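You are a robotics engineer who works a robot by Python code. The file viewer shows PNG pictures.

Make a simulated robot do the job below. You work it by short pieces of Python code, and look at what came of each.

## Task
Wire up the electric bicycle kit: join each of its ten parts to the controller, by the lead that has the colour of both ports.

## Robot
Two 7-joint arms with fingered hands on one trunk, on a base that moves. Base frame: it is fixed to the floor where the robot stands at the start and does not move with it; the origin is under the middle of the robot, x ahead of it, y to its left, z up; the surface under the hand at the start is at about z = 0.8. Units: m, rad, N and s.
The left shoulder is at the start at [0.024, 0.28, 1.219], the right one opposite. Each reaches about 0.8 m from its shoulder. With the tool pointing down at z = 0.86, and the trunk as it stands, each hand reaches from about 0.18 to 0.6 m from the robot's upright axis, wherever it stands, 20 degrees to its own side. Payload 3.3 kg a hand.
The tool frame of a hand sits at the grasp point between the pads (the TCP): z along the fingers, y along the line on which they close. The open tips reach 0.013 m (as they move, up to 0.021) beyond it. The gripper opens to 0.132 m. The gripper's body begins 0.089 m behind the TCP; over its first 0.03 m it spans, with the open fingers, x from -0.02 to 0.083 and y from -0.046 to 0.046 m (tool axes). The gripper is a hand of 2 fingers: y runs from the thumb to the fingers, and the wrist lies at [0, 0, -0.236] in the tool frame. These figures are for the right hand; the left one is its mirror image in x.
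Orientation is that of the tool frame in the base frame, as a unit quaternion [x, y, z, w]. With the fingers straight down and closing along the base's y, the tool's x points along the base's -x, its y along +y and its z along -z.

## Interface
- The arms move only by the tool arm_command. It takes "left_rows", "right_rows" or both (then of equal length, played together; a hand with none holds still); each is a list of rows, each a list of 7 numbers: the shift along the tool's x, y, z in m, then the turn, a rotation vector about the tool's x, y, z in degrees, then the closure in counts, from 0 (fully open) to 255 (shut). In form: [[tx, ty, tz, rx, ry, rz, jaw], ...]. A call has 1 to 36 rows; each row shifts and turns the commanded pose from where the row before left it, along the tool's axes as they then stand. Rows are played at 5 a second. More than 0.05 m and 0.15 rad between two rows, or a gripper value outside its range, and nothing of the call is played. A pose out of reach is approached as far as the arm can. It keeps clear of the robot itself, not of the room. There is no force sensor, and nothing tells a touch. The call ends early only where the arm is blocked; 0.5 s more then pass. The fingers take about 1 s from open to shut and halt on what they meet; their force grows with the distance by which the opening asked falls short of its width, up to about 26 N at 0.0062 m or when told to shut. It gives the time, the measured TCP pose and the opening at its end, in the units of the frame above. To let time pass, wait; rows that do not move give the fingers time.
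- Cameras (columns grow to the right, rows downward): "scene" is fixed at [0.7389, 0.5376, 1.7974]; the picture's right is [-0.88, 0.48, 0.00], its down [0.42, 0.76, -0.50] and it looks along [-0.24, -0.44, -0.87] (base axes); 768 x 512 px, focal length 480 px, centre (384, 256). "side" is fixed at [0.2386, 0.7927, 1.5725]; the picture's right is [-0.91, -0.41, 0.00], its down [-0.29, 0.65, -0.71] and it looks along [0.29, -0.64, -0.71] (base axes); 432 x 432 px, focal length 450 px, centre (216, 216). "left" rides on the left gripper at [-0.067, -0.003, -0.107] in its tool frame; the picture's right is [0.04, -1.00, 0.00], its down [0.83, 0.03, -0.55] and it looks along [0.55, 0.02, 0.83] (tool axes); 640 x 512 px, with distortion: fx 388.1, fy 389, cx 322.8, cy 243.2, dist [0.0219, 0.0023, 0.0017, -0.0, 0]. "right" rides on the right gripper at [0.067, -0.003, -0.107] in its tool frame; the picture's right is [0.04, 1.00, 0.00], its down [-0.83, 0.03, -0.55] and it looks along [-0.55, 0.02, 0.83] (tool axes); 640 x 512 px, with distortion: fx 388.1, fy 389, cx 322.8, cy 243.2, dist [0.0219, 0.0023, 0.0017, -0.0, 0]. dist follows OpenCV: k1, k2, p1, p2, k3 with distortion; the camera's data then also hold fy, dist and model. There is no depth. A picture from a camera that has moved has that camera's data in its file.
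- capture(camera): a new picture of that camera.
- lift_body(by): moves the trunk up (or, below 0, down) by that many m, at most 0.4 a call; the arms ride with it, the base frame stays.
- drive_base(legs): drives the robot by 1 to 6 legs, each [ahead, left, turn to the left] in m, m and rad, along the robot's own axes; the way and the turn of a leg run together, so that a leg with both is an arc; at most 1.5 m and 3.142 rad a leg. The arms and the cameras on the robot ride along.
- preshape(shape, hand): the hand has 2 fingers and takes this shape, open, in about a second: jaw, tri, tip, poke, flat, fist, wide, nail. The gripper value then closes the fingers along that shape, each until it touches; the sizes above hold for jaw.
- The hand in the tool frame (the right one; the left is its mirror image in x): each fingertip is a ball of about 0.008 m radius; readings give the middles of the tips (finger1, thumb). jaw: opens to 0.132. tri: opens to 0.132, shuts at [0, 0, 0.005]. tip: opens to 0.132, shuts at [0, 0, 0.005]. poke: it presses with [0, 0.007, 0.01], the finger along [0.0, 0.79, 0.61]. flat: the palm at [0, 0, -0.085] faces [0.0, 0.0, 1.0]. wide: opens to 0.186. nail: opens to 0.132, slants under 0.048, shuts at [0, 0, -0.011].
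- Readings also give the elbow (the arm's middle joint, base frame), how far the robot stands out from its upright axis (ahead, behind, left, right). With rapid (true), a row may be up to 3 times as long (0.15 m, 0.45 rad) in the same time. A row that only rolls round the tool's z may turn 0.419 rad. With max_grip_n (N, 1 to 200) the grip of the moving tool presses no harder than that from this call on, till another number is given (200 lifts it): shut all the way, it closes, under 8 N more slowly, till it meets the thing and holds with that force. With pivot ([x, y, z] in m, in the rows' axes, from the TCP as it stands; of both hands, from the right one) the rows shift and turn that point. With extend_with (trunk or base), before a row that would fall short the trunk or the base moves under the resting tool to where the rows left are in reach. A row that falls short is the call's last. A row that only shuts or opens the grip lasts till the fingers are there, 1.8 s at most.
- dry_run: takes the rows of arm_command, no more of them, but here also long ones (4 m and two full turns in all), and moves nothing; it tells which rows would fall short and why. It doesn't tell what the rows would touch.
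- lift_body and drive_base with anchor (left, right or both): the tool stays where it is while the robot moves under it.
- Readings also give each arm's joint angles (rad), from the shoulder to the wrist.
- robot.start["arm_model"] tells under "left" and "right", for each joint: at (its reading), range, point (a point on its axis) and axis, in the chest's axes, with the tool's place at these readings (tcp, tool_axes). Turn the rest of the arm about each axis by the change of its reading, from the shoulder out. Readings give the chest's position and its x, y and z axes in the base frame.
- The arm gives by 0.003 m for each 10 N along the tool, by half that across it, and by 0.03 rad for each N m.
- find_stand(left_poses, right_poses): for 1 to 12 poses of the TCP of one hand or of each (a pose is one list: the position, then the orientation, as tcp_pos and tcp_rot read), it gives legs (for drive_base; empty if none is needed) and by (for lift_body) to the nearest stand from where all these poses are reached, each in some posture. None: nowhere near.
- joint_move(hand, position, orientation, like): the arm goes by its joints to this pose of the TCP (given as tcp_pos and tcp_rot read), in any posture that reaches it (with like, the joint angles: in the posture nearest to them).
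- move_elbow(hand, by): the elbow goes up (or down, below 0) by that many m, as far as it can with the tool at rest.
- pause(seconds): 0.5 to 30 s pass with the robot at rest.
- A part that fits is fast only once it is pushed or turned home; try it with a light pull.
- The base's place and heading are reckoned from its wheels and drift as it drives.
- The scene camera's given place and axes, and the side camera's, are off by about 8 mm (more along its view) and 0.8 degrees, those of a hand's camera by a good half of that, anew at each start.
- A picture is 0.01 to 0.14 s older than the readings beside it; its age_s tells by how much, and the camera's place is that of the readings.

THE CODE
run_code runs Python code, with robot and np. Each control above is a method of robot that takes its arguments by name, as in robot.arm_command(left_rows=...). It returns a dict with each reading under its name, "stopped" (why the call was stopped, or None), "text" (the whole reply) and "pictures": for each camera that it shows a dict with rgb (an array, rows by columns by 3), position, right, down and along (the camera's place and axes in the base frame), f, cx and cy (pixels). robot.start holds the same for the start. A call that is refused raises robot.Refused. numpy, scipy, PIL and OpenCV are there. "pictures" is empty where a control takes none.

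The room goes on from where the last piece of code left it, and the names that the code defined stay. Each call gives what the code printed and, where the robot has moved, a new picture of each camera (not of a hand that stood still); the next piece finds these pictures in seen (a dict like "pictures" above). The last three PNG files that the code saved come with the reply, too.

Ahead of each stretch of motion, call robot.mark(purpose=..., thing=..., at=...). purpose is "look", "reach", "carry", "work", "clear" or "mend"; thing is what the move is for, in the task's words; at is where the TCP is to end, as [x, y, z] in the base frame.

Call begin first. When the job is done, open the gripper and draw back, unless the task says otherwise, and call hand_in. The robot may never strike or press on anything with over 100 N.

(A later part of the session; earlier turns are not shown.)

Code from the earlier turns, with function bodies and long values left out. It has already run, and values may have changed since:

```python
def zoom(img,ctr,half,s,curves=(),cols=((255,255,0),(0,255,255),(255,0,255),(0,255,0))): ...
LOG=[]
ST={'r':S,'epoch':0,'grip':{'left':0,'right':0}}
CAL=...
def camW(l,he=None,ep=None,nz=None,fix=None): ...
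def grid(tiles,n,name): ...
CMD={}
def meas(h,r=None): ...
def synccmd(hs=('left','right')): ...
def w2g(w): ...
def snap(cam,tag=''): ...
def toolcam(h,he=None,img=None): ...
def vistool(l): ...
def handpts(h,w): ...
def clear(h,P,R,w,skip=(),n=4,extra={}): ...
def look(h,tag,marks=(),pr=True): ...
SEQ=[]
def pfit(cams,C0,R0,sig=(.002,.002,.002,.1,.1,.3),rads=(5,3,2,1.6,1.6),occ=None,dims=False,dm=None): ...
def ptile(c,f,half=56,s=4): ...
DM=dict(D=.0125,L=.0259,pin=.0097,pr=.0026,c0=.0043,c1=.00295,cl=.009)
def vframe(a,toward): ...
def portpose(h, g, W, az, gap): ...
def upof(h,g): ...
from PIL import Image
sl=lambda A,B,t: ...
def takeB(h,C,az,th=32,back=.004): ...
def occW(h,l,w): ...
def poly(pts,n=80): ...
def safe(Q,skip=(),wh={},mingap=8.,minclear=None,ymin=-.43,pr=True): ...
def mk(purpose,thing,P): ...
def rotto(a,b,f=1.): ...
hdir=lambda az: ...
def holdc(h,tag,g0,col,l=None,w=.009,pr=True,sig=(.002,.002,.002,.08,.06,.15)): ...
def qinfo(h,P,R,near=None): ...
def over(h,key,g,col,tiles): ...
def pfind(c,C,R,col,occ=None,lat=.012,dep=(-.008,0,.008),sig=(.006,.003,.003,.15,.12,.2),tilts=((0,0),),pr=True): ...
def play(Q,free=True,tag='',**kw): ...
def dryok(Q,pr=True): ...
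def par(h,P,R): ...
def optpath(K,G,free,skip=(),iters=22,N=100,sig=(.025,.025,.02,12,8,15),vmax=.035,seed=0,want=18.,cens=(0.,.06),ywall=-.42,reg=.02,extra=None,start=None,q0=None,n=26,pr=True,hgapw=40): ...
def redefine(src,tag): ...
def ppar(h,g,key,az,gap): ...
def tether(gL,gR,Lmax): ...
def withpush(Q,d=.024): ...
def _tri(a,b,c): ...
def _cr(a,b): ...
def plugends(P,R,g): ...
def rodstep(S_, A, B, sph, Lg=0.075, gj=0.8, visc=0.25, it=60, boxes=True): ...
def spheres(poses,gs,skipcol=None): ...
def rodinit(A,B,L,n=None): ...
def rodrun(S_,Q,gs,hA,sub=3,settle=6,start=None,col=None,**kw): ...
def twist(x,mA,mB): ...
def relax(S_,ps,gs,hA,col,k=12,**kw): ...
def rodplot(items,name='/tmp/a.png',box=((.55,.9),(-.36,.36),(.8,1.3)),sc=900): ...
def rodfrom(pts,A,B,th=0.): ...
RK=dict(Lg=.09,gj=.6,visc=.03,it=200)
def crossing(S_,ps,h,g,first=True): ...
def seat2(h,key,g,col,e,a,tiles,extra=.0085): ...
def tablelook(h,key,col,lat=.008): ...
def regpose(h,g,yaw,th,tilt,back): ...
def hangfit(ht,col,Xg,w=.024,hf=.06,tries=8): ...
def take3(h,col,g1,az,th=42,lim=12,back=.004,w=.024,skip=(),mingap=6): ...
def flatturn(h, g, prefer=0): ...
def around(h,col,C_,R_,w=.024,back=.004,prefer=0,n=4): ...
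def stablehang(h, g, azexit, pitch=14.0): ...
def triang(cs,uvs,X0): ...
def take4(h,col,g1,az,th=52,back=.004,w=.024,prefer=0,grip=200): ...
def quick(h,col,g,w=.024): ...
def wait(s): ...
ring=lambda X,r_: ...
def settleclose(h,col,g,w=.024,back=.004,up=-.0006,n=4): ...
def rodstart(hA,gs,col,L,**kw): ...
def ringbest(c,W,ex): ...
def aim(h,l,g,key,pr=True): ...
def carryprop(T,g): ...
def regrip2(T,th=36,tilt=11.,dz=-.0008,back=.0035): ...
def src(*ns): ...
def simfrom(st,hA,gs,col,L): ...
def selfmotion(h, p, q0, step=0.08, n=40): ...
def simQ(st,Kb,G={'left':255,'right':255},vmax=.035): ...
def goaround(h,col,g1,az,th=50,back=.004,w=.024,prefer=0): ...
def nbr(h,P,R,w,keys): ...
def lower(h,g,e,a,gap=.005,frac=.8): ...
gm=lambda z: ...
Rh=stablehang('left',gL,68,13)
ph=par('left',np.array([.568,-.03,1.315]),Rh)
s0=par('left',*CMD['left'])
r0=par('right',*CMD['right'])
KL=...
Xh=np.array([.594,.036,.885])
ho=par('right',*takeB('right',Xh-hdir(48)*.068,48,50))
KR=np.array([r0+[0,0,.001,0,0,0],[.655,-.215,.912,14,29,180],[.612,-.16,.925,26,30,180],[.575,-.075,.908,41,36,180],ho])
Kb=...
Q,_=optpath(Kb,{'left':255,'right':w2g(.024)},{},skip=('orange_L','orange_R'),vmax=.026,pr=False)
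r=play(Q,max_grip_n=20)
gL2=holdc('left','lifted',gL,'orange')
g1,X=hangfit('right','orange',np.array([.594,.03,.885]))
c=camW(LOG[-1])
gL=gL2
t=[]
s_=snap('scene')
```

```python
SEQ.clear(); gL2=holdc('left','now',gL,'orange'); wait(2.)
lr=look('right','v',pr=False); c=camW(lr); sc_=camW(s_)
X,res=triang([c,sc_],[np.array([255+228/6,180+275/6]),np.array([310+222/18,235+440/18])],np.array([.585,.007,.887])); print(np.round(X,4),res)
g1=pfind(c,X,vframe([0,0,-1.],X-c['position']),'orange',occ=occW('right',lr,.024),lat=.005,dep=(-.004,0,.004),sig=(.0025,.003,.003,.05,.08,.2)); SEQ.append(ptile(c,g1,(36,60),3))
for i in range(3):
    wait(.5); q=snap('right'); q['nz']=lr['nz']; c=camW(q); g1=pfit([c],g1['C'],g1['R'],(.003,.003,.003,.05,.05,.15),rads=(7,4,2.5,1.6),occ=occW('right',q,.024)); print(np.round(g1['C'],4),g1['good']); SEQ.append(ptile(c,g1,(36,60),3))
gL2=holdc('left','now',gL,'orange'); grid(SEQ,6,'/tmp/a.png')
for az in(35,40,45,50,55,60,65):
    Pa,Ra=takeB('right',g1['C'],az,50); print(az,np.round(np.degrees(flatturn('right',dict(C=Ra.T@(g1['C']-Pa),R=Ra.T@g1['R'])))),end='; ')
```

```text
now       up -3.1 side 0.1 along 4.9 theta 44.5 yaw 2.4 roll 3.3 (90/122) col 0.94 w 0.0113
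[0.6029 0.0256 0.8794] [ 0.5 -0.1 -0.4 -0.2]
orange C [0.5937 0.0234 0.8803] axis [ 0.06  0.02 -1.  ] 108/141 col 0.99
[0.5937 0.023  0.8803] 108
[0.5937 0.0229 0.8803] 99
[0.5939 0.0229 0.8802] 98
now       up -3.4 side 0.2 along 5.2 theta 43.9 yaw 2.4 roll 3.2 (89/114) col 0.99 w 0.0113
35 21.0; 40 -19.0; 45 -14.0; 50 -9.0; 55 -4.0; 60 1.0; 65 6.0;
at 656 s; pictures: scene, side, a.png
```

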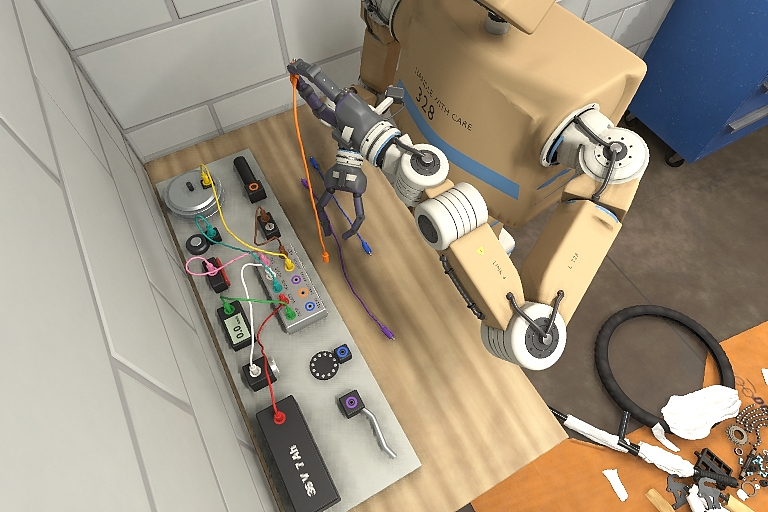

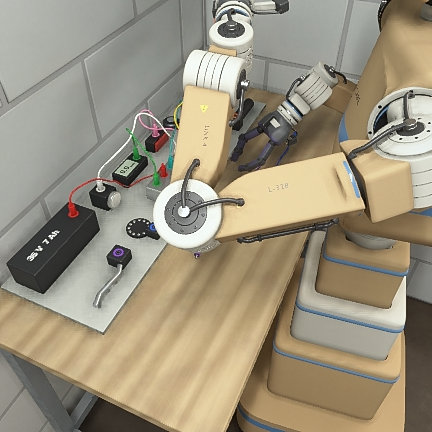

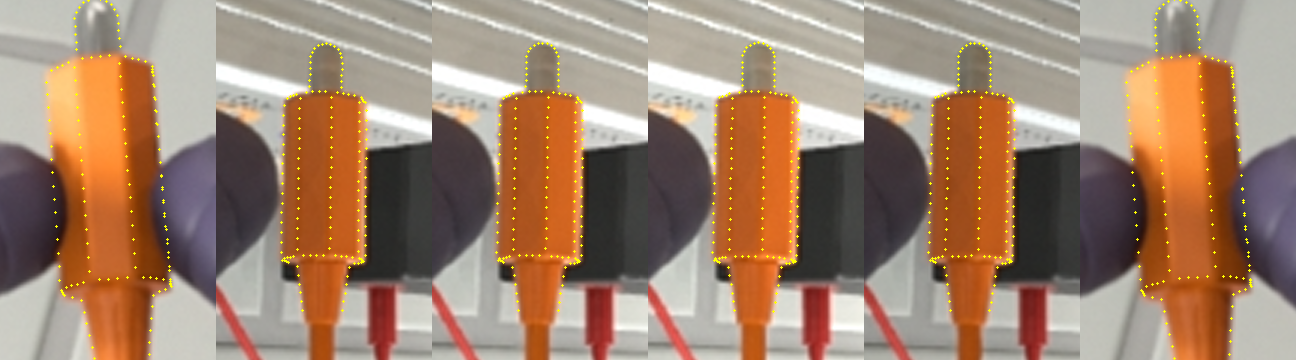

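```python
gR=goaround('right','orange',g1,57,th=48)
ok=gR['good']>60 and abs(flatturn('right',gR))<np.radians(10) and abs(gR['C'][1])<.004 and abs(upof('right',gR))<.005
if ok: gR=settleclose('right','orange',gR,back=.0045,up=-.0002)
grid(SEQ,2,'/tmp/a.png')
```

```text
right vis-cmd mm [-0.9 -0.2  0.8] mrad [ 1.5 -4.5 -0.5]
right meas-cmd mm [ 2.  -0.7 -1.6] mrad [-1.2  3.4 -2. ] w 0.0247 q [0.4, 0.31, -0.6, 2.1, -1.17, -0.96, -0.34]
around    up -0.1 side -1.0 along 4.4 theta 46.9 yaw -1.6 roll 0.6 (100/132) col 0.99 w 0.0247
flatturn 0.5685066801950511
track up 0.0 side -1.3 along 4.4 theta 46.9 yaw -1.5 roll 1.6 (93/129)
right meas-cmd mm [ 2.  -0.7 -1.7] mrad [-0.8  4.8  1.6] w 0.0124 q [0.4, 0.31, -0.6, 2.1, -1.18, -0.96, -0.33]
shut      up -0.0 side -1.5 along 4.4 theta 46.6 yaw -0.6 roll -0.8 (88/112) col 0.99 w 0.0124
at 665 s; pictures: scene, right, side, a.png
```

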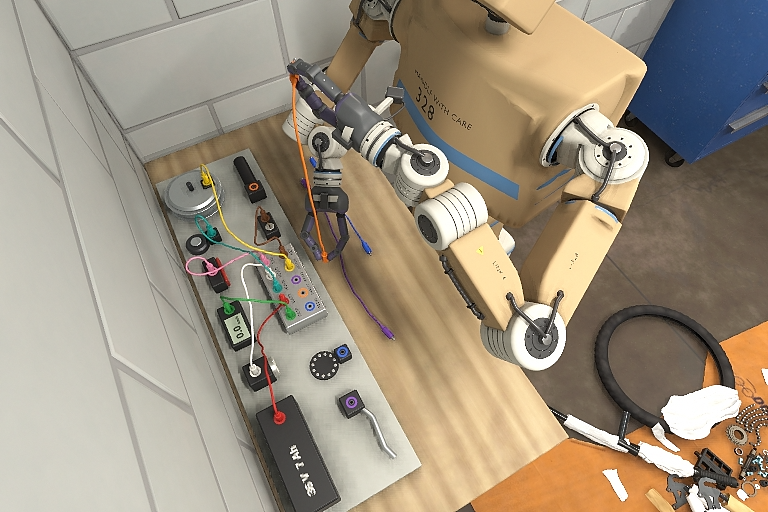

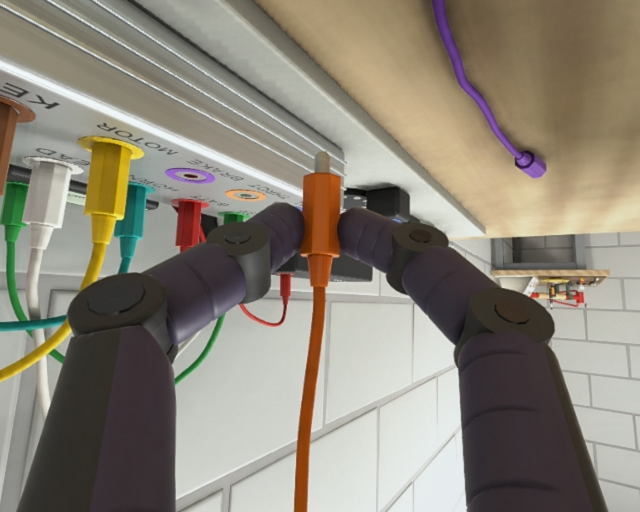

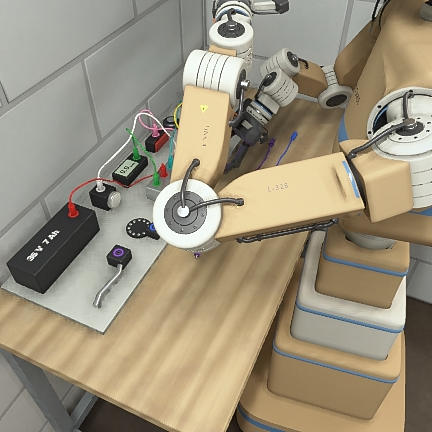

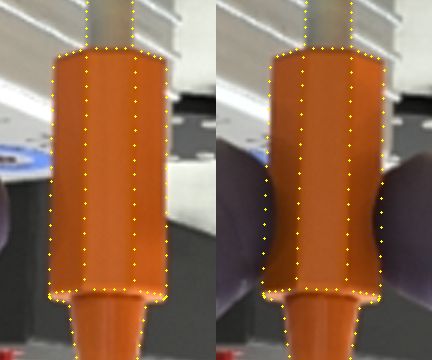

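```python
synccmd(); qR=np.array(ST['r']['right_joint angles'])
for az in(-10,0,10,20):
    p=ppar('right',gR,'p_orange',az,.0); M_=selfmotion('right',p,[-0.28, 0.2, 0.0, 2.33, -0.2, -0.93, -1.33]); M_=M_[M_[:,9]>-.44]
    print(az,clear('right',*portpose('right',gR,CAL['W']['p_orange'],az,-.0097),.02,n=2))
    for r_ in M_[::3]: print('    ',np.round(r_[:7],2).tolist(),'m %.2f'%r_[7],np.round(r_[8:],3).tolist())
for az in(-5,-15,-25,-35): print(az,clear('left',*portpose('left',gL,CAL['W']['c_orange'],az,-.0097),.02,n=3),qinfo('left',*portpose('left',gL,CAL['W']['c_orange'],az,0)))
```

```text
-10 [(7.8, 'throttle', 'tnail'), (46.5, 'p_brown.cord', 'fmid')]
     [0.06, -0.39, -0.09, 2.28, 1.38, -1.0, -2.93] m 0.01 [0.294, -0.159, 0.951]
0 [(7.8, 'throttle', 'tnail'), (49.2, 'keyblk', 'fknuck')]
     [0.09, 0.47, -0.03, 2.3, -1.42, -1.33, 0.29] m 0.05 [0.335, -0.401, 0.961]
     [0.05, 0.48, -0.03, 2.31, -1.25, -1.33, 0.13] m 0.20 [0.324, -0.404, 0.959]
     [0.0, 0.48, -0.04, 2.31, -1.07, -1.33, -0.03] m 0.20 [0.313, -0.407, 0.959]
     [-0.03, 0.49, -0.06, 2.32, -0.89, -1.33, -0.18] m 0.20 [0.304, -0.41, 0.959]
     [-0.07, 0.51, -0.09, 2.32, -0.7, -1.33, -0.33] m 0.19 [0.296, -0.414, 0.96]
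     [-0.09, 0.52, -0.13, 2.32, -0.52, -1.33, -0.47] m 0.19 [0.29, -0.417, 0.962]
     [-0.1, 0.54, -0.18, 2.32, -0.33, -1.33, -0.61] m 0.19 [0.287, -0.421, 0.963]
     [-0.11, 0.55, -0.24, 2.33, -0.14, -1.33, -0.75] m 0.19 [0.285, -0.423, 0.964]
     [-0.11, 0.56, -0.3, 2.33, 0.04, -1.33, -0.88] m 0.19 [0.286, -0.425, 0.966]
     [-0.1, 0.58, -0.37, 2.32, 0.23, -1.33, -1.02] m 0.19 [0.288, -0.426, 0.966]
     [-0.08, 0.58, -0.43, 2.32, 0.41, -1.33, -1.16] m 0.19 [0.292, -0.426, 0.967]
     [-0.05, 0.59, -0.5, 2.32, 0.6, -1.33, -1.29] m 0.19 [0.298, -0.425, 0.966]
     [-0.02, 0.58, -0.57, 2.32, 0.78, -1.33, -1.43] m 0.19 [0.304, -0.422, 0.966]
     [0.03, 0.57, -0.65, 2.31, 1.01, -1.33, -1.63] m 0.20 [0.315, -0.416, 0.964]
     [0.07, 0.56, -0.7, 2.31, 1.19, -1.34, -1.78] m 0.20 [0.323, -0.409, 0.962]
     [0.1, 0.53, -0.74, 2.31, 1.36, -1.34, -1.93] m 0.11 [0.331, -0.402, 0.96]
10 [(7.8, 'throttle', 'tnail'), (49.7, 'plate', 'tnail')]
     [-0.03, 0.57, 0.05, 2.3, -1.14, -1.09, -0.07] m 0.21 [0.309, -0.43, 0.971]
     [-0.02, 0.43, 0.17, 2.3, -1.29, -1.11, -0.12] m 0.18 [0.306, -0.398, 0.953]
     [0.01, 0.29, 0.29, 2.29, -1.44, -1.13, -0.16] m 0.03 [0.306, -0.364, 0.94]
20 [(7.8, 'throttle', 'tnail'), (49.5, 'motor', 'tnail')]
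     [-0.05, 0.59, 0.17, 2.26, -1.2, -0.87, -0.2] m 0.25 [0.305, -0.44, 0.977]
     [-0.02, 0.46, 0.28, 2.25, -1.37, -0.89, -0.23] m 0.10 [0.306, -0.409, 0.959]
-5 [(7.5, 'ctrl', 'fnail'), (28.6, 'c_yellow', 'fknuck'), (30.4, 'c_yellow.rel', 'fknuck')] ([0.6, 0.1, -1.1, 1.7, -0.2, -1.5, -0.5], 0.48, [0.38, 0.3, 0.99])
-15 [(7.5, 'ctrl', 'fnail'), (29.1, 'c_red', 'tnail'), (29.5, 'c_green', 'tnail')] ([0.5, 0.1, -0.8, 1.8, -0.4, -1.4, -0.7], 0.47, [0.35, 0.3, 0.97])
-25 [(7.5, 'ctrl', 'fnail'), (25.8, 'c_red', 'tnail'), (27.4, 'c_green', 'tnail')] ([1.1, 0.3, -1.3, 1.7, -1.0, -0.9, 0.3], 0.5, [0.44, 0.36, 1.08])
-35 [(7.5, 'ctrl', 'fnail'), (22.6, 'c_red', 'tnail'), (26.0, 'c_green', 'tdist')] ([1.1, 0.3, -1.3, 1.7, -0.9, -0.7, 0.1], 0.6, [0.43, 0.39, 1.09])
at 665 s; pictures: none, as the robot has not moved
```

```python
pL=ppar('left',gL,'c_orange',-12,.02); pR=ppar('right',gR,'p_orange',0,.02); print(np.round(pL,3),np.round(pR,3),np.round(par('left',*CMD['left']),3))
KL2=np.array([[.555,-.01,1.25,-66,-2,100],[.565,.02,1.16,-52,20,145],[.60,.045,1.06,-35,38,190],[.65,.06,.965,-18,46,192],pL])
KR2=np.array([[.622,-.01,.925,56,36,180],[.645,-.09,.955,44,28,180],[.655,-.17,.945,26,27,180],[.660,-.235,.92,8,36,180],pR])
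Q2,Kb2=optpath({'left':KL2,'right':KR2},{'left':255,'right':255},{'left':[0,1,2,3],'right':[0,1,2,3]},extra=tether(gL,gR,.36),iters=22,reg=.3,cens=(0.,.03),vmax=.03)
print(len(Q2['left'])); safe(Q2,ymin=-.445); print(dryok(withpush(Q2,.038)))
gs={'left':gL,'right':gR}; Sb=rodstart('left',gs,'orange',.44); H=rodrun(Sb,Q2,gs,'left',col='orange',**RK); n=len(H)
rodplot([(H[i][0],H[i][1],None) for i in (n//4,n//2,3*n//4,n-1)],box=((.48,.85),(-.33,.22),(.8,1.3)),sc=640)
print(crossing(*H[-1],'left',gL,True),crossing(*H[-1],'right',gR,False))
```

```text
[  0.666   0.064   0.902 -11.235  47.494 181.038] [  0.655  -0.256   0.902   0.579  43.364 179.156] [  0.568  -0.027   1.312 -69.671  -9.895  80.615]
left end q [1.36, 0.09, -1.59, 1.7, -1.23, -0.93, 1.07] elbow [0.48, 0.31, 1.15] min y 0.314 margin 0.23
   clearance 34.2 (mid 59.2) body 0.086
right end q [-0.13, 0.26, -0.04, 2.37, -0.17, -1.41, -1.07] elbow [0.27, -0.35, 0.93] min y -0.412 margin 0.22
   clearance 18.0 (mid 18.0) body 0.094
   gap 177 {'leftlen': 3.2, 'leftlim': 0.1, 'rightlen': 2.1, 'rightlim': 0.3, 't': 2.0}
cost 26.3 -> 9.5 15 s
left [[0.566, -0.014, 1.252, -67.0, 1.0, 98.0], [0.579, 0.015, 1.165, -57.0, 21.0, 146.0], [0.612, 0.042, 1.059, -38.0, 35.0, 181.0], [0.661, 0.056, 0.965, -23.0, 43.0, 191.0], [0.666, 0.064, 0.902, -11.0, 47.0, 181.0]]
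right [[0.612, -0.014, 0.924, 57.0, 35.0, 181.0], [0.647, -0.084, 0.952, 42.0, 24.0, 178.0], [0.662, -0.168, 0.933, 22.0, 21.0, 179.0], [0.672, -0.232, 0.905, 12.0, 29.0, 179.0], [0.655, -0.256, 0.902, 1.0, 43.0, 179.0]]
22
left n22 margin 0.20(q4) end [1.36, 0.09, -1.59, 1.7, -1.23, -0.93, 1.07] elbow y 0.31..0.45 z>1.14 clear ((33.2, 'c_red.cord', 'tnail'), 20)
right n22 margin 0.14(q4) end [-0.13, 0.26, -0.04, 2.37, -0.17, -1.41, -1.07] elbow y -0.41..-0.34 z>0.93 clear ((19.8, 'p_brown.cord', 'fnail'), 15)
arm gap 0.189 hand gap ((180.7, 'fnail', 'fmid'), 12)
True
[] []
at 669 s; pictures: scene, side, a.png
```

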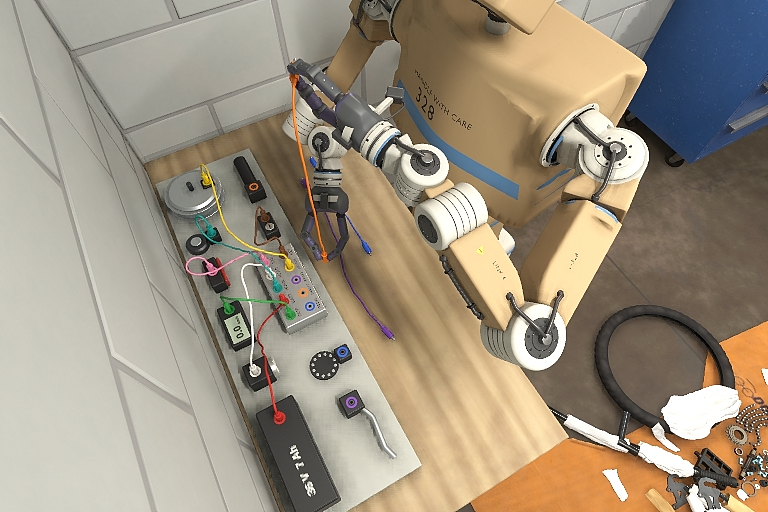

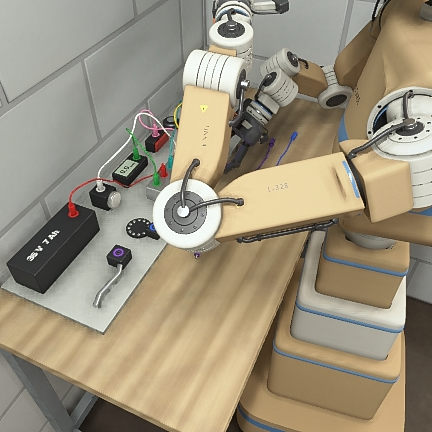

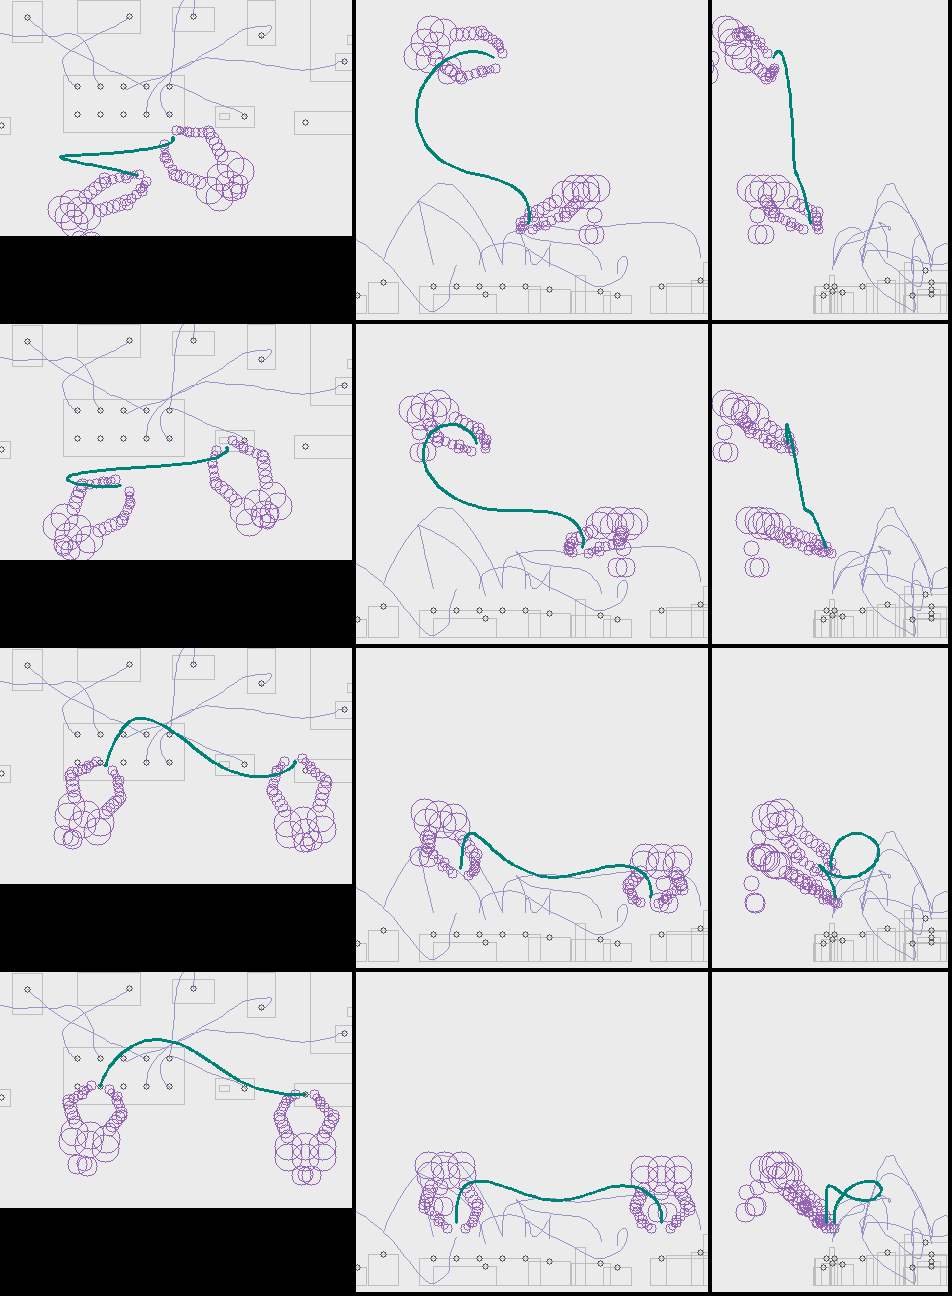

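```python
def cordgap(H,h,first=True):
    o=[]
    for S_,ps in H:
        P,R,w=ps[h]; hp,nm=handpts(h,w); k=[i for i,x in enumerate(nm) if not x.endswith('nail')]; X=P+hp[k,:3]@R.T; x=S_['x'] if first else S_['x'][::-1]; x=poly(x[2:],120)
        o.append(int((np.linalg.norm(X[:,None]-x[None],axis=2)-hp[k,3:4]).min()*1e3-2))
    return o
print(cordgap(H,'left'))
var={'A':[[.555,-.01,1.25,-55,5,100],[.56,.02,1.17,-35,35,150],[.59,.05,1.07,-22,58,205],[.645,.062,.97,-14,52,200]],
     'B':[[.55,-.0,1.25,-62,8,108],[.555,.04,1.17,-45,40,165],[.585,.075,1.07,-28,58,210],[.645,.07,.97,-16,52,200]],
     'C':[[.56,-.0,1.26,-48,0,95],[.575,.03,1.19,-20,25,135],[.60,.06,1.08,-12,55,195],[.65,.065,.97,-11,52,195]]}
res={}
for k,v in var.items():
    print(k); Qx,Kx=optpath({'left':np.vstack([v,pL]),'right':Kb2['right']},{'left':255,'right':255},{},extra=tether(gL,gR,.36),cens=(0.,.03),vmax=.03); Hx=rodrun(Sb,Qx,gs,'left',col='orange',**RK); res[k]=(Qx,Kx,Hx); print(cordgap(Hx,'left'),cordgap(Hx,'right',False))
```

```text
[17, 17, 17, 17, 16, 16, 16, 16, 16, 12, 8, 3, 0, 0, 1, 6, 16, 16, 17, 17, 18, 18, 18, 18]
A
left end q [1.64, -0.0, -1.95, 1.73, -1.03, -0.74, 1.31] elbow [0.49, 0.29, 1.22] min y 0.290 margin 0.13
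   clearance 34.2 (mid 73.1) body 0.022
right end q [-0.13, 0.26, -0.03, 2.37, -0.17, -1.41, -1.07] elbow [0.27, -0.35, 0.93] min y -0.412 margin 0.22
   clearance 18.0 (mid 18.0) body 0.094
   gap 187 {'leftlen': 3.6, 'leftlim': 14.5, 'rightlen': 2.1, 'rightlim': 0.3, 't': 2.4}
cost 22.9 -> 22.9 0 s
left [[0.555, -0.01, 1.25, -55.0, 5.0, 100.0], [0.56, 0.02, 1.17, -35.0, 35.0, 150.0], [0.59, 0.05, 1.07, -22.0, 58.0, 205.0], [0.645, 0.062, 0.97, -14.0, 52.0, 200.0], [0.666, 0.064, 0.902, -11.0, 47.0, 181.0]]
right [[0.612, -0.014, 0.924, 57.0, 35.0, 181.0], [0.647, -0.084, 0.952, 42.0, 24.0, 178.0], [0.662, -0.168, 0.933, 22.0, 21.0, 179.0], [0.672, -0.232, 0.905, 12.0, 29.0, 179.0], [0.655, -0.256, 0.902, 1.0, 43.0, 179.0]]
[17, 17, 17, 17, 17, 16, 16, 16, 16, 16, 16, 15, 12, 11, 10, 13, 15, 16, 16, 17, 17, 17, 17, 17, 18, 18, 18, 18] [17, 17, 17, 17, 17, 18, 18, 18, 18, 18, 18, 18, 18, 18, 18, 18, 18, 18, 18, 18, 18, 18, 18, 18, 18, 18, 18, 18]
B
left end q [1.56, 0.03, -1.86, 1.73, -1.08, -0.79, 1.25] elbow [0.49, 0.3, 1.2] min y 0.300 margin 0.15
   clearance 34.2 (mid 69.9) body 0.056
right end q [-0.13, 0.26, -0.03, 2.37, -0.17, -1.41, -1.07] elbow [0.27, -0.35, 0.93] min y -0.414 margin 0.22
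   clearance 18.0 (mid 18.0) body 0.094
   gap 198 {'leftlen': 3.7, 'leftlim': 9.3, 'rightlen': 2.1, 'rightlim': 0.3, 't': 2.4}
cost 17.8 -> 17.8 0 s
left [[0.55, -0.0, 1.25, -62.0, 8.0, 108.0], [0.555, 0.04, 1.17, -45.0, 40.0, 165.0], [0.585, 0.075, 1.07, -28.0, 58.0, 210.0], [0.645, 0.07, 0.97, -16.0, 52.0, 200.0], [0.666, 0.064, 0.902, -11.0, 47.0, 181.0]]
right [[0.612, -0.014, 0.924, 57.0, 35.0, 181.0], [0.647, -0.084, 0.952, 42.0, 24.0, 178.0], [0.662, -0.168, 0.933, 22.0, 21.0, 179.0], [0.672, -0.232, 0.905, 12.0, 29.0, 179.0], [0.655, -0.256, 0.902, 1.0, 43.0, 179.0]]
[16, 17, 17, 17, 16, 16, 16, 16, 16, 16, 12, 10, 8, 9, 13, 16, 16, 16, 16, 17, 17, 17, 17, 17, 17, 18, 18, 18] [17, 17, 17, 17, 17, 18, 18, 18, 18, 18, 18, 18, 18, 18, 18, 18, 18, 18, 18, 18, 18, 18, 18, 18, 18, 18, 18, 18]
C
left end q [1.94, -0.24, -2.36, 1.78, -0.7, -0.56, 1.62] elbow [0.47, 0.23, 1.3] min y 0.204 margin -0.06
   clearance 34.2 (mid 68.9) body -0.023
right end q [-0.13, 0.26, -0.04, 2.37, -0.16, -1.41, -1.07] elbow [0.27, -0.35, 0.94] min y -0.411 margin 0.22
   clearance 18.0 (mid 18.0) body 0.094
   gap 197 {'leftlen': 3.5, 'leftlim': 197.6, 'leftbody': 12.6, 'rightlen': 2.1, 'rightlim': 0.3, 't': 2.5}
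cost 218.6 -> 218.6 0 s
left [[0.56, -0.0, 1.26, -48.0, 0.0, 95.0], [0.575, 0.03, 1.19, -20.0, 25.0, 135.0], [0.6, 0.06, 1.08, -12.0, 55.0, 195.0], [0.65, 0.065, 0.97, -11.0, 52.0, 195.0], [0.666, 0.064, 0.902, -11.0, 47.0, 181.0]]
right [[0.612, -0.014, 0.924, 57.0, 35.0, 181.0], [0.647, -0.084, 0.952, 42.0, 24.0, 178.0], [0.662, -0.168, 0.933, 22.0, 21.0, 179.0], [0.672, -0.232, 0.905, 12.0, 29.0, 179.0], [0.655, -0.256, 0.902, 1.0, 43.0, 179.0]]
[17, 17, 17, 17, 17, 16, 16, 16, 16, 16, 16, 15, 12, 9, 7, 5, 6, 11, 15, 16, 17, 17, 17, 18, 17, 18, 18, 18, 18] [17, 17, 17, 17, 17, 18, 18, 18, 18, 18, 18, 18, 18, 18, 18, 18, 18, 18, 18, 18, 18, 18, 18, 18, 18, 18, 18, 18, 18]
at 669 s; pictures: none, as the robot has not moved
```

```python
v=(np.array(var['A'])+np.array(var['B']))/2+[.008,0,-.005,0,0,0]
Q2,Kb2=optpath({'left':np.vstack([v,pL]),'right':Kb2['right']},{'left':255,'right':255},{'left':[(i,(.015,.015,.02,4,3,5)) for i in range(4)]},extra=tether(gL,gR,.36),iters=12,reg=.5,cens=(0.,.03),vmax=.03)
print(len(Q2['left'])); safe(Q2,ymin=-.445); print(dryok(withpush(Q2,.038)))
H=rodrun(Sb,Q2,gs,'left',col='orange',**RK); n=len(H); print(cordgap(H,'left'))
rodplot([(H[i][0],H[i][1],None) for i in (n//2-1,n//2+3,n-1)],box=((.48,.85),(-.33,.22),(.8,1.3)),sc=640)
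```

```text
left end q [1.55, 0.04, -1.84, 1.72, -1.1, -0.8, 1.23] elbow [0.49, 0.3, 1.2] min y 0.301 margin 0.16
   clearance 34.2 (mid 59.3) body 0.060
right end q [-0.13, 0.26, -0.04, 2.37, -0.17, -1.41, -1.07] elbow [0.27, -0.35, 0.93] min y -0.413 margin 0.22
   clearance 18.0 (mid 18.0) body 0.094
   gap 186 {'leftlen': 3.6, 'leftlim': 7.2, 'rightlen': 2.1, 'rightlim': 0.3, 't': 2.4}
cost 18.7 -> 16.7 7 s
left [[0.566, -0.012, 1.251, -59.0, 7.0, 104.0], [0.573, 0.025, 1.167, -43.0, 38.0, 157.0], [0.6, 0.061, 1.056, -27.0, 58.0, 207.0], [0.658, 0.067, 0.961, -17.0, 52.0, 200.0], [0.666, 0.064, 0.902, -11.0, 47.0, 181.0]]
right [[0.612, -0.014, 0.924, 57.0, 35.0, 181.0], [0.647, -0.084, 0.952, 42.0, 24.0, 178.0], [0.662, -0.168, 0.933, 22.0, 21.0, 179.0], [0.672, -0.232, 0.905, 12.0, 29.0, 179.0], [0.655, -0.256, 0.902, 1.0, 43.0, 179.0]]
26
left n26 margin 0.17(q4) end [1.55, 0.04, -1.84, 1.72, -1.1, -0.8, 1.23] elbow y 0.30..0.43 z>1.14 clear ((33.4, 'c_red.rel', 'tnail'), 25)
right n26 margin 0.14(q4) end [-0.13, 0.25, -0.03, 2.37, -0.18, -1.41, -1.06] elbow y -0.42..-0.34 z>0.93 clear ((19.3, 'p_brown.cord', 'fnail'), 18)
arm gap 0.190 hand gap ((189.9, 'fnail', 'fmid'), 13)
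True
[16, 17, 17, 17, 16, 16, 16, 16, 16, 16, 13, 9, 6, 5, 5, 10, 14, 16, 16, 17, 17, 17, 17, 17, 18, 18, 18, 18]
at 672 s; pictures: scene, side, a.png
```

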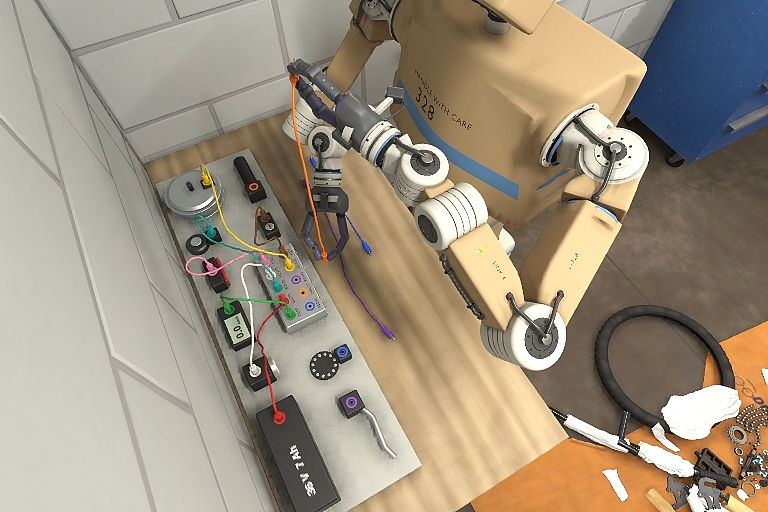

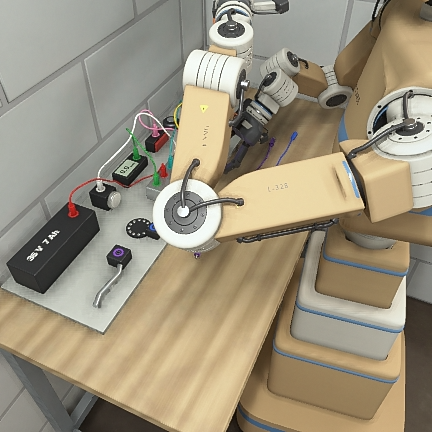

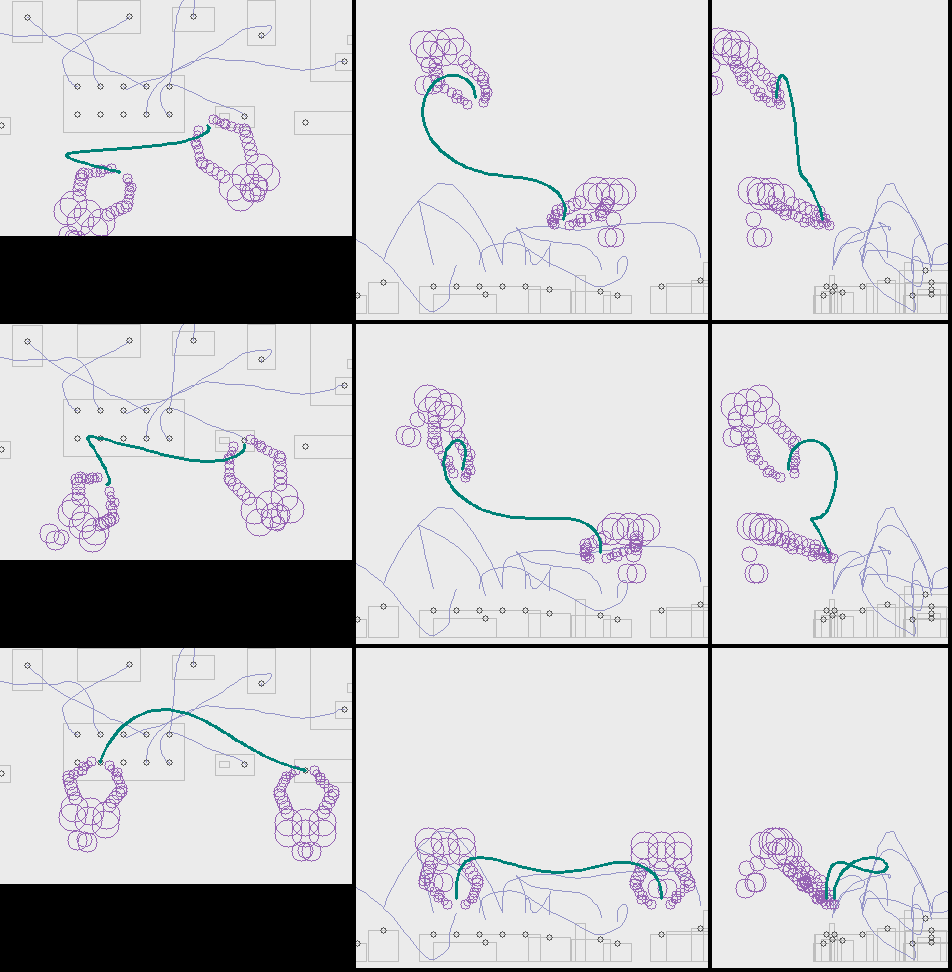

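```python
mk('carry','orange lead',pL[:3]); r=play(Q2,max_grip_n=18); print(r['right_elbow']); assert not r['stopped']
SEQ.clear(); tiles=[]
gL,eL,aL,lL=over('left','c_orange',gL,'orange',tiles); gR,eR,aR,lR=over('right','p_orange',gR,'orange',tiles); grid(tiles,2,'/tmp/a.png')
```

```text
left meas-cmd mm [3.6 1.3 0.9] mrad [ 5.3 -2.8  3.4] w 0.0104 q [1.6, 0.02, -1.89, 1.74, -1.08, -0.77, 1.29]
right meas-cmd mm [-2.8  1.1 -0. ] mrad [-0.7 -0.6  2.1] w 0.0107 q [-0.11, 0.49, -0.25, 2.4, 0.11, -1.42, -1.04]
[0.285, -0.4019, 0.9564]
over      up -5.1 side -0.0 along 5.1 theta 53.8 yaw -0.6 roll 3.0 (89/126) col 0.99 w 0.0104
tip-port mm [ 0.6  2.6 19.5] tilt deg [-10.6   3.9] ring 100 [-0.3  0.1  0.1] marks ['c_purple', 'c_orange', 'c_blue']
over      up -1.5 side -1.4 along 4.8 theta 47.1 yaw -0.6 roll -0.2 (71/111) col 1.00 w 0.0107
tip-port mm [-0.6  0.8 19.2] tilt deg [-0.4 -0.1] ring 117 [-0.8 -0.   0.4] marks ['p_orange']
at 678 s; pictures: scene, right, left, side, a.png
```

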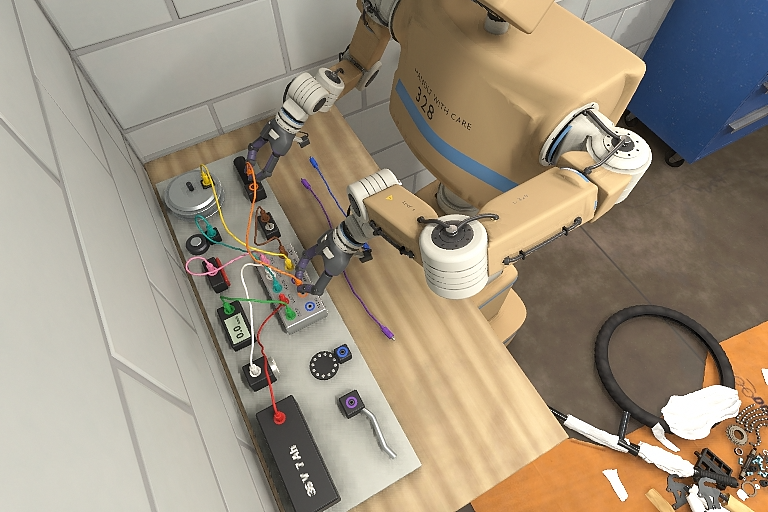

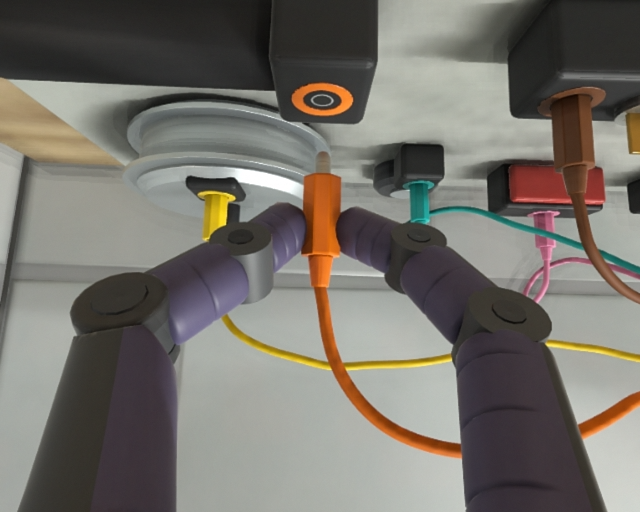

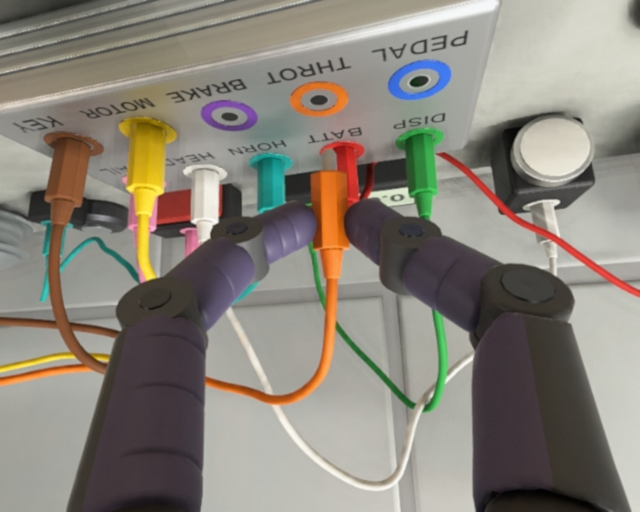

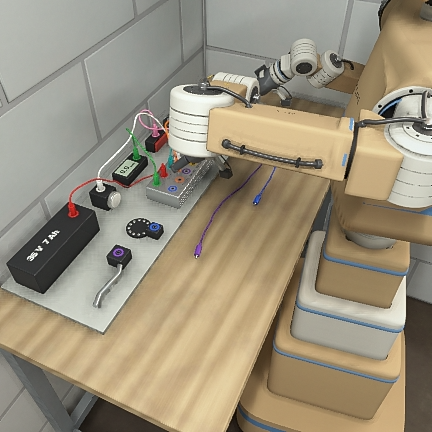

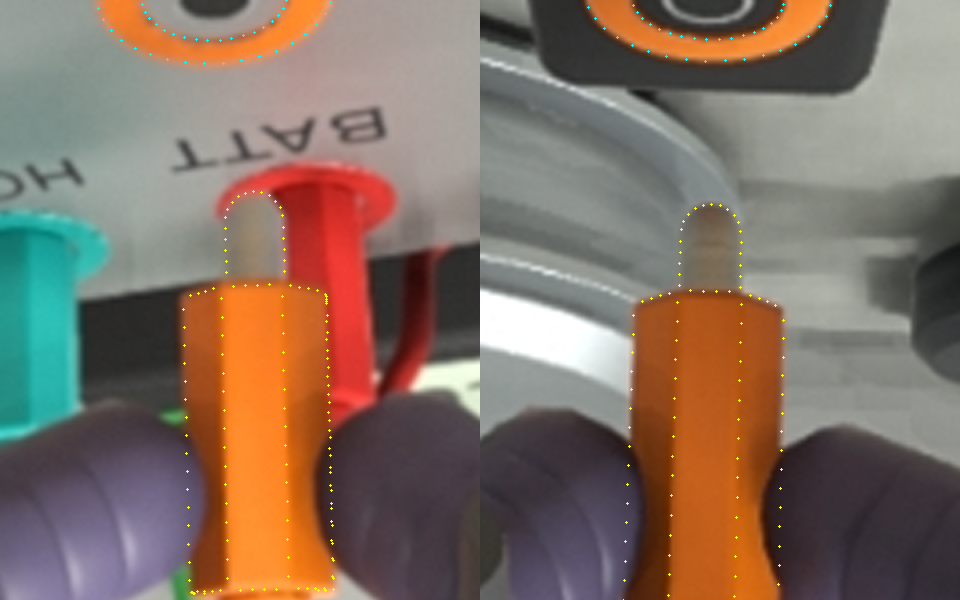

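```python
def fixup(h,g,up):
    o=toolcam(h)['position']; d=g['C']-o; d/=np.linalg.norm(d); k=(up-upof(h,g))/(upof(h,dict(g,C=g['C']+d))-upof(h,g)); return dict(g,C=g['C']+d*k)
gLx=fixup('left',gL,-.0035); eL,aL=aim('left',lL,gLx,'c_orange')
def lower(h,g,e,a,gap=.005,frac=.8,n=3):
    P,R=CMD[h]; Rn=rotto(a,[0,0,-1],frac)@R; tip=g['C']+g['R'][:,2]*(DM['L']/2+DM['pin']); T0_=P+R@tip; d=-e+[0,0,gap]; o=[]
    for w_,u in(([.7,.7,.3],.5),([1,1,.75],.95),([1,1,1],1)):
        R_=sl(R,Rn,u); o.append((T0_+d*w_-R_@tip,R_,255.))
    return o
Q4={'left':lower('left',gLx,eL,aL,frac=1.),'right':lower('right',gR,eR,aR)}
print([np.round(par(h,*Q4[h][-1][:2]),3) for h in Q4]); ok=dryok(withpush(Q4,.024)) and safe(Q4,ymin=-.445); print(ok)
if ok:
    play(Q4,free=False); print(ST['r']['right_elbow']); SEQ.clear(); tiles=[]
    gL,eL,aL,lL=over('left','c_orange',gL,'orange',tiles); gR,eR,aR,lR=over('right','p_orange',gR,'orange',tiles); grid(tiles,2,'/tmp/a.png')
```

```text
tip-port mm [-0.8  2.9 20. ] tilt deg [-10.6   3.9] ring 100 [-0.3  0.1  0.1] marks ['c_purple', 'c_orange', 'c_blue']
[array([  0.663,   0.064,   0.887, -12.433,  36.193, 179.08 ]), array([  0.654,  -0.257,   0.888,   0.705,  42.99 , 179.061])]
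left n3 margin 0.44(q2) end [1.52, 0.05, -2.06, 1.81, -0.77, -1.09, 1.17] elbow y 0.30..0.31 z>1.18 clear ((23.5, 'ctrl', 'tnail'), 2)
right n3 margin 0.15(q4) end [-0.1, 0.57, -0.32, 2.34, 0.1, -1.35, -0.93] elbow y -0.43..-0.41 z>0.95 clear ((23.3, 'throttle', 'tnail'), 2)
arm gap 0.246 hand gap ((232.9, 'fmid', 'fmid'), 0)
True
left meas-cmd mm [0.9 1.3 1.7] mrad [4.6 2.8 3.1] w 0.0101 q [1.52, 0.04, -2.05, 1.82, -0.83, -1.1, 1.22]
right meas-cmd mm [-0.6  0.7  0.2] mrad [ 3.3  1.4 -1. ] w 0.0107 q [-0.12, 0.58, -0.31, 2.36, 0.09, -1.34, -0.91]
[0.2879, -0.4288, 0.9676]
over      up -1.9 side 0.2 along 4.7 theta 51.1 yaw -1.1 roll 2.7 (87/120) col 1.00 w 0.0101
tip-port mm [0.9 0.4 5.6] tilt deg [ 2.7 -0. ] ring 111 [-0.9  0.2  0.5] marks ['c_purple', 'c_orange', 'c_blue']
over      up -2.8 side -1.5 along 5.0 theta 51.6 yaw -0.5 roll 1.0 (64/112) col 1.00 w 0.0107
tip-port mm [-0.4  0.1  4.7] tilt deg [-4.5  0.3] ring 79 [-0.6 -0.   0.3] marks ['p_orange']
at 680 s; pictures: scene, right, left, side, a.png
```

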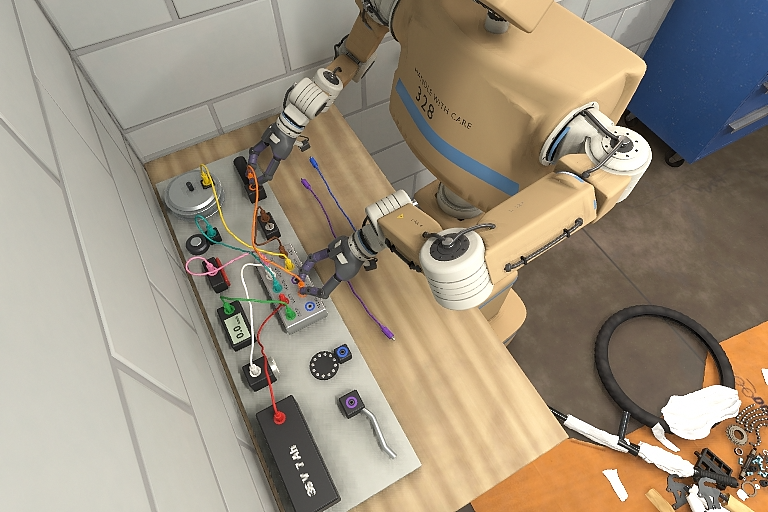

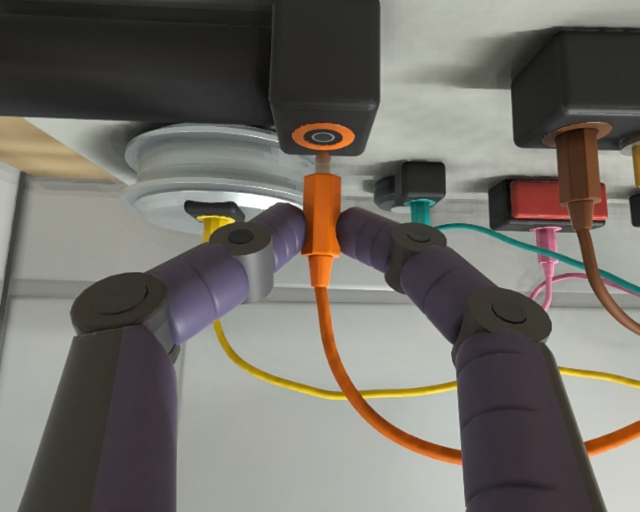

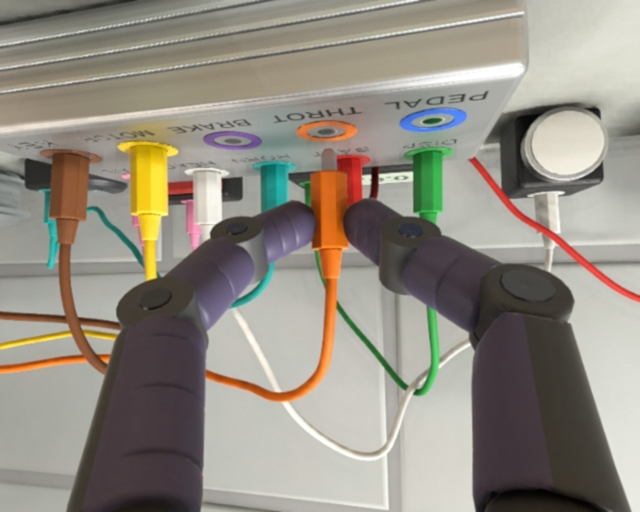

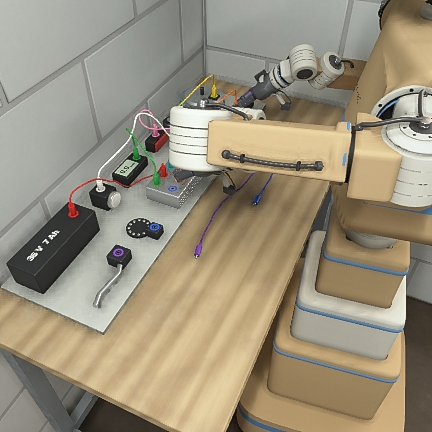

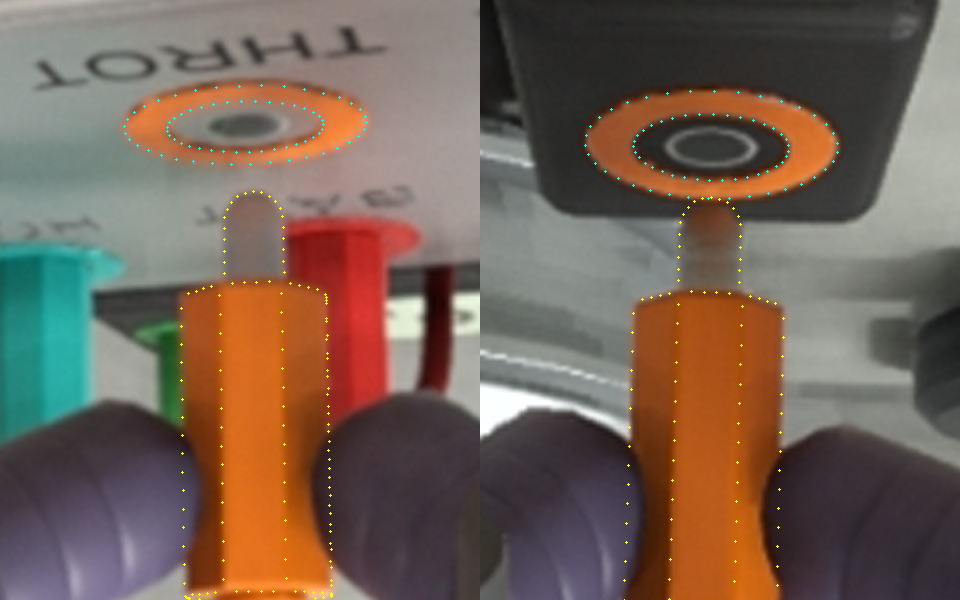

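```python
def enter(h,key,g,col,e):
    P,R=CMD[h]; off0=meas(h)[0]-P; mk('work',col+' lead',P-e-[0,0,.0097])
    play({h:[(P-[e[0],e[1],max(e[2]-.002,0)*.8],R,255.),(P-e+[0,0,-.0036],R,255.)]},free=False); lg=meas(h)[0]-CMD[h][0]-off0; print('lag',np.round(lg*1e3,1))
    l=look(h,'entering',pr=False); g=holdc(h,'entering',g,col,l=l); e,a=aim(h,l,g,key); P,R=vistool(l); b=P+R@np.mean(ST['r'][h+'_fingertips'],0)-CAL['W'][key]; print('ball line',np.round(b*1e3,1)); return g,e,a
gL,eL,aL=enter('left','c_orange',gL,'orange',np.array([.0008,.0004,.0056])); Image.fromarray(gL['tile']).save('/tmp/a.png')
```

```text
left meas-cmd mm [0.  1.  1.3] mrad [2.6 1.2 2.3] w 0.0106 q [1.51, 0.03, -2.08, 1.8, -0.78, -1.1, 1.2]
lag [-0.9 -0.3 -0.4]
entering  up -2.5 side 0.1 along 4.5 theta 51.5 yaw -0.7 roll 2.7 (80/115) col 1.00 w 0.0106
tip-port mm [-1.6  0.2 -2.1] tilt deg [ 2.2 -0.2] ring 54 [ 0.6 -0.2 -0.1] marks ['c_blue']
ball line [-5.   1.2 24.8]
at 681 s; pictures: scene, left, side, a.png
```

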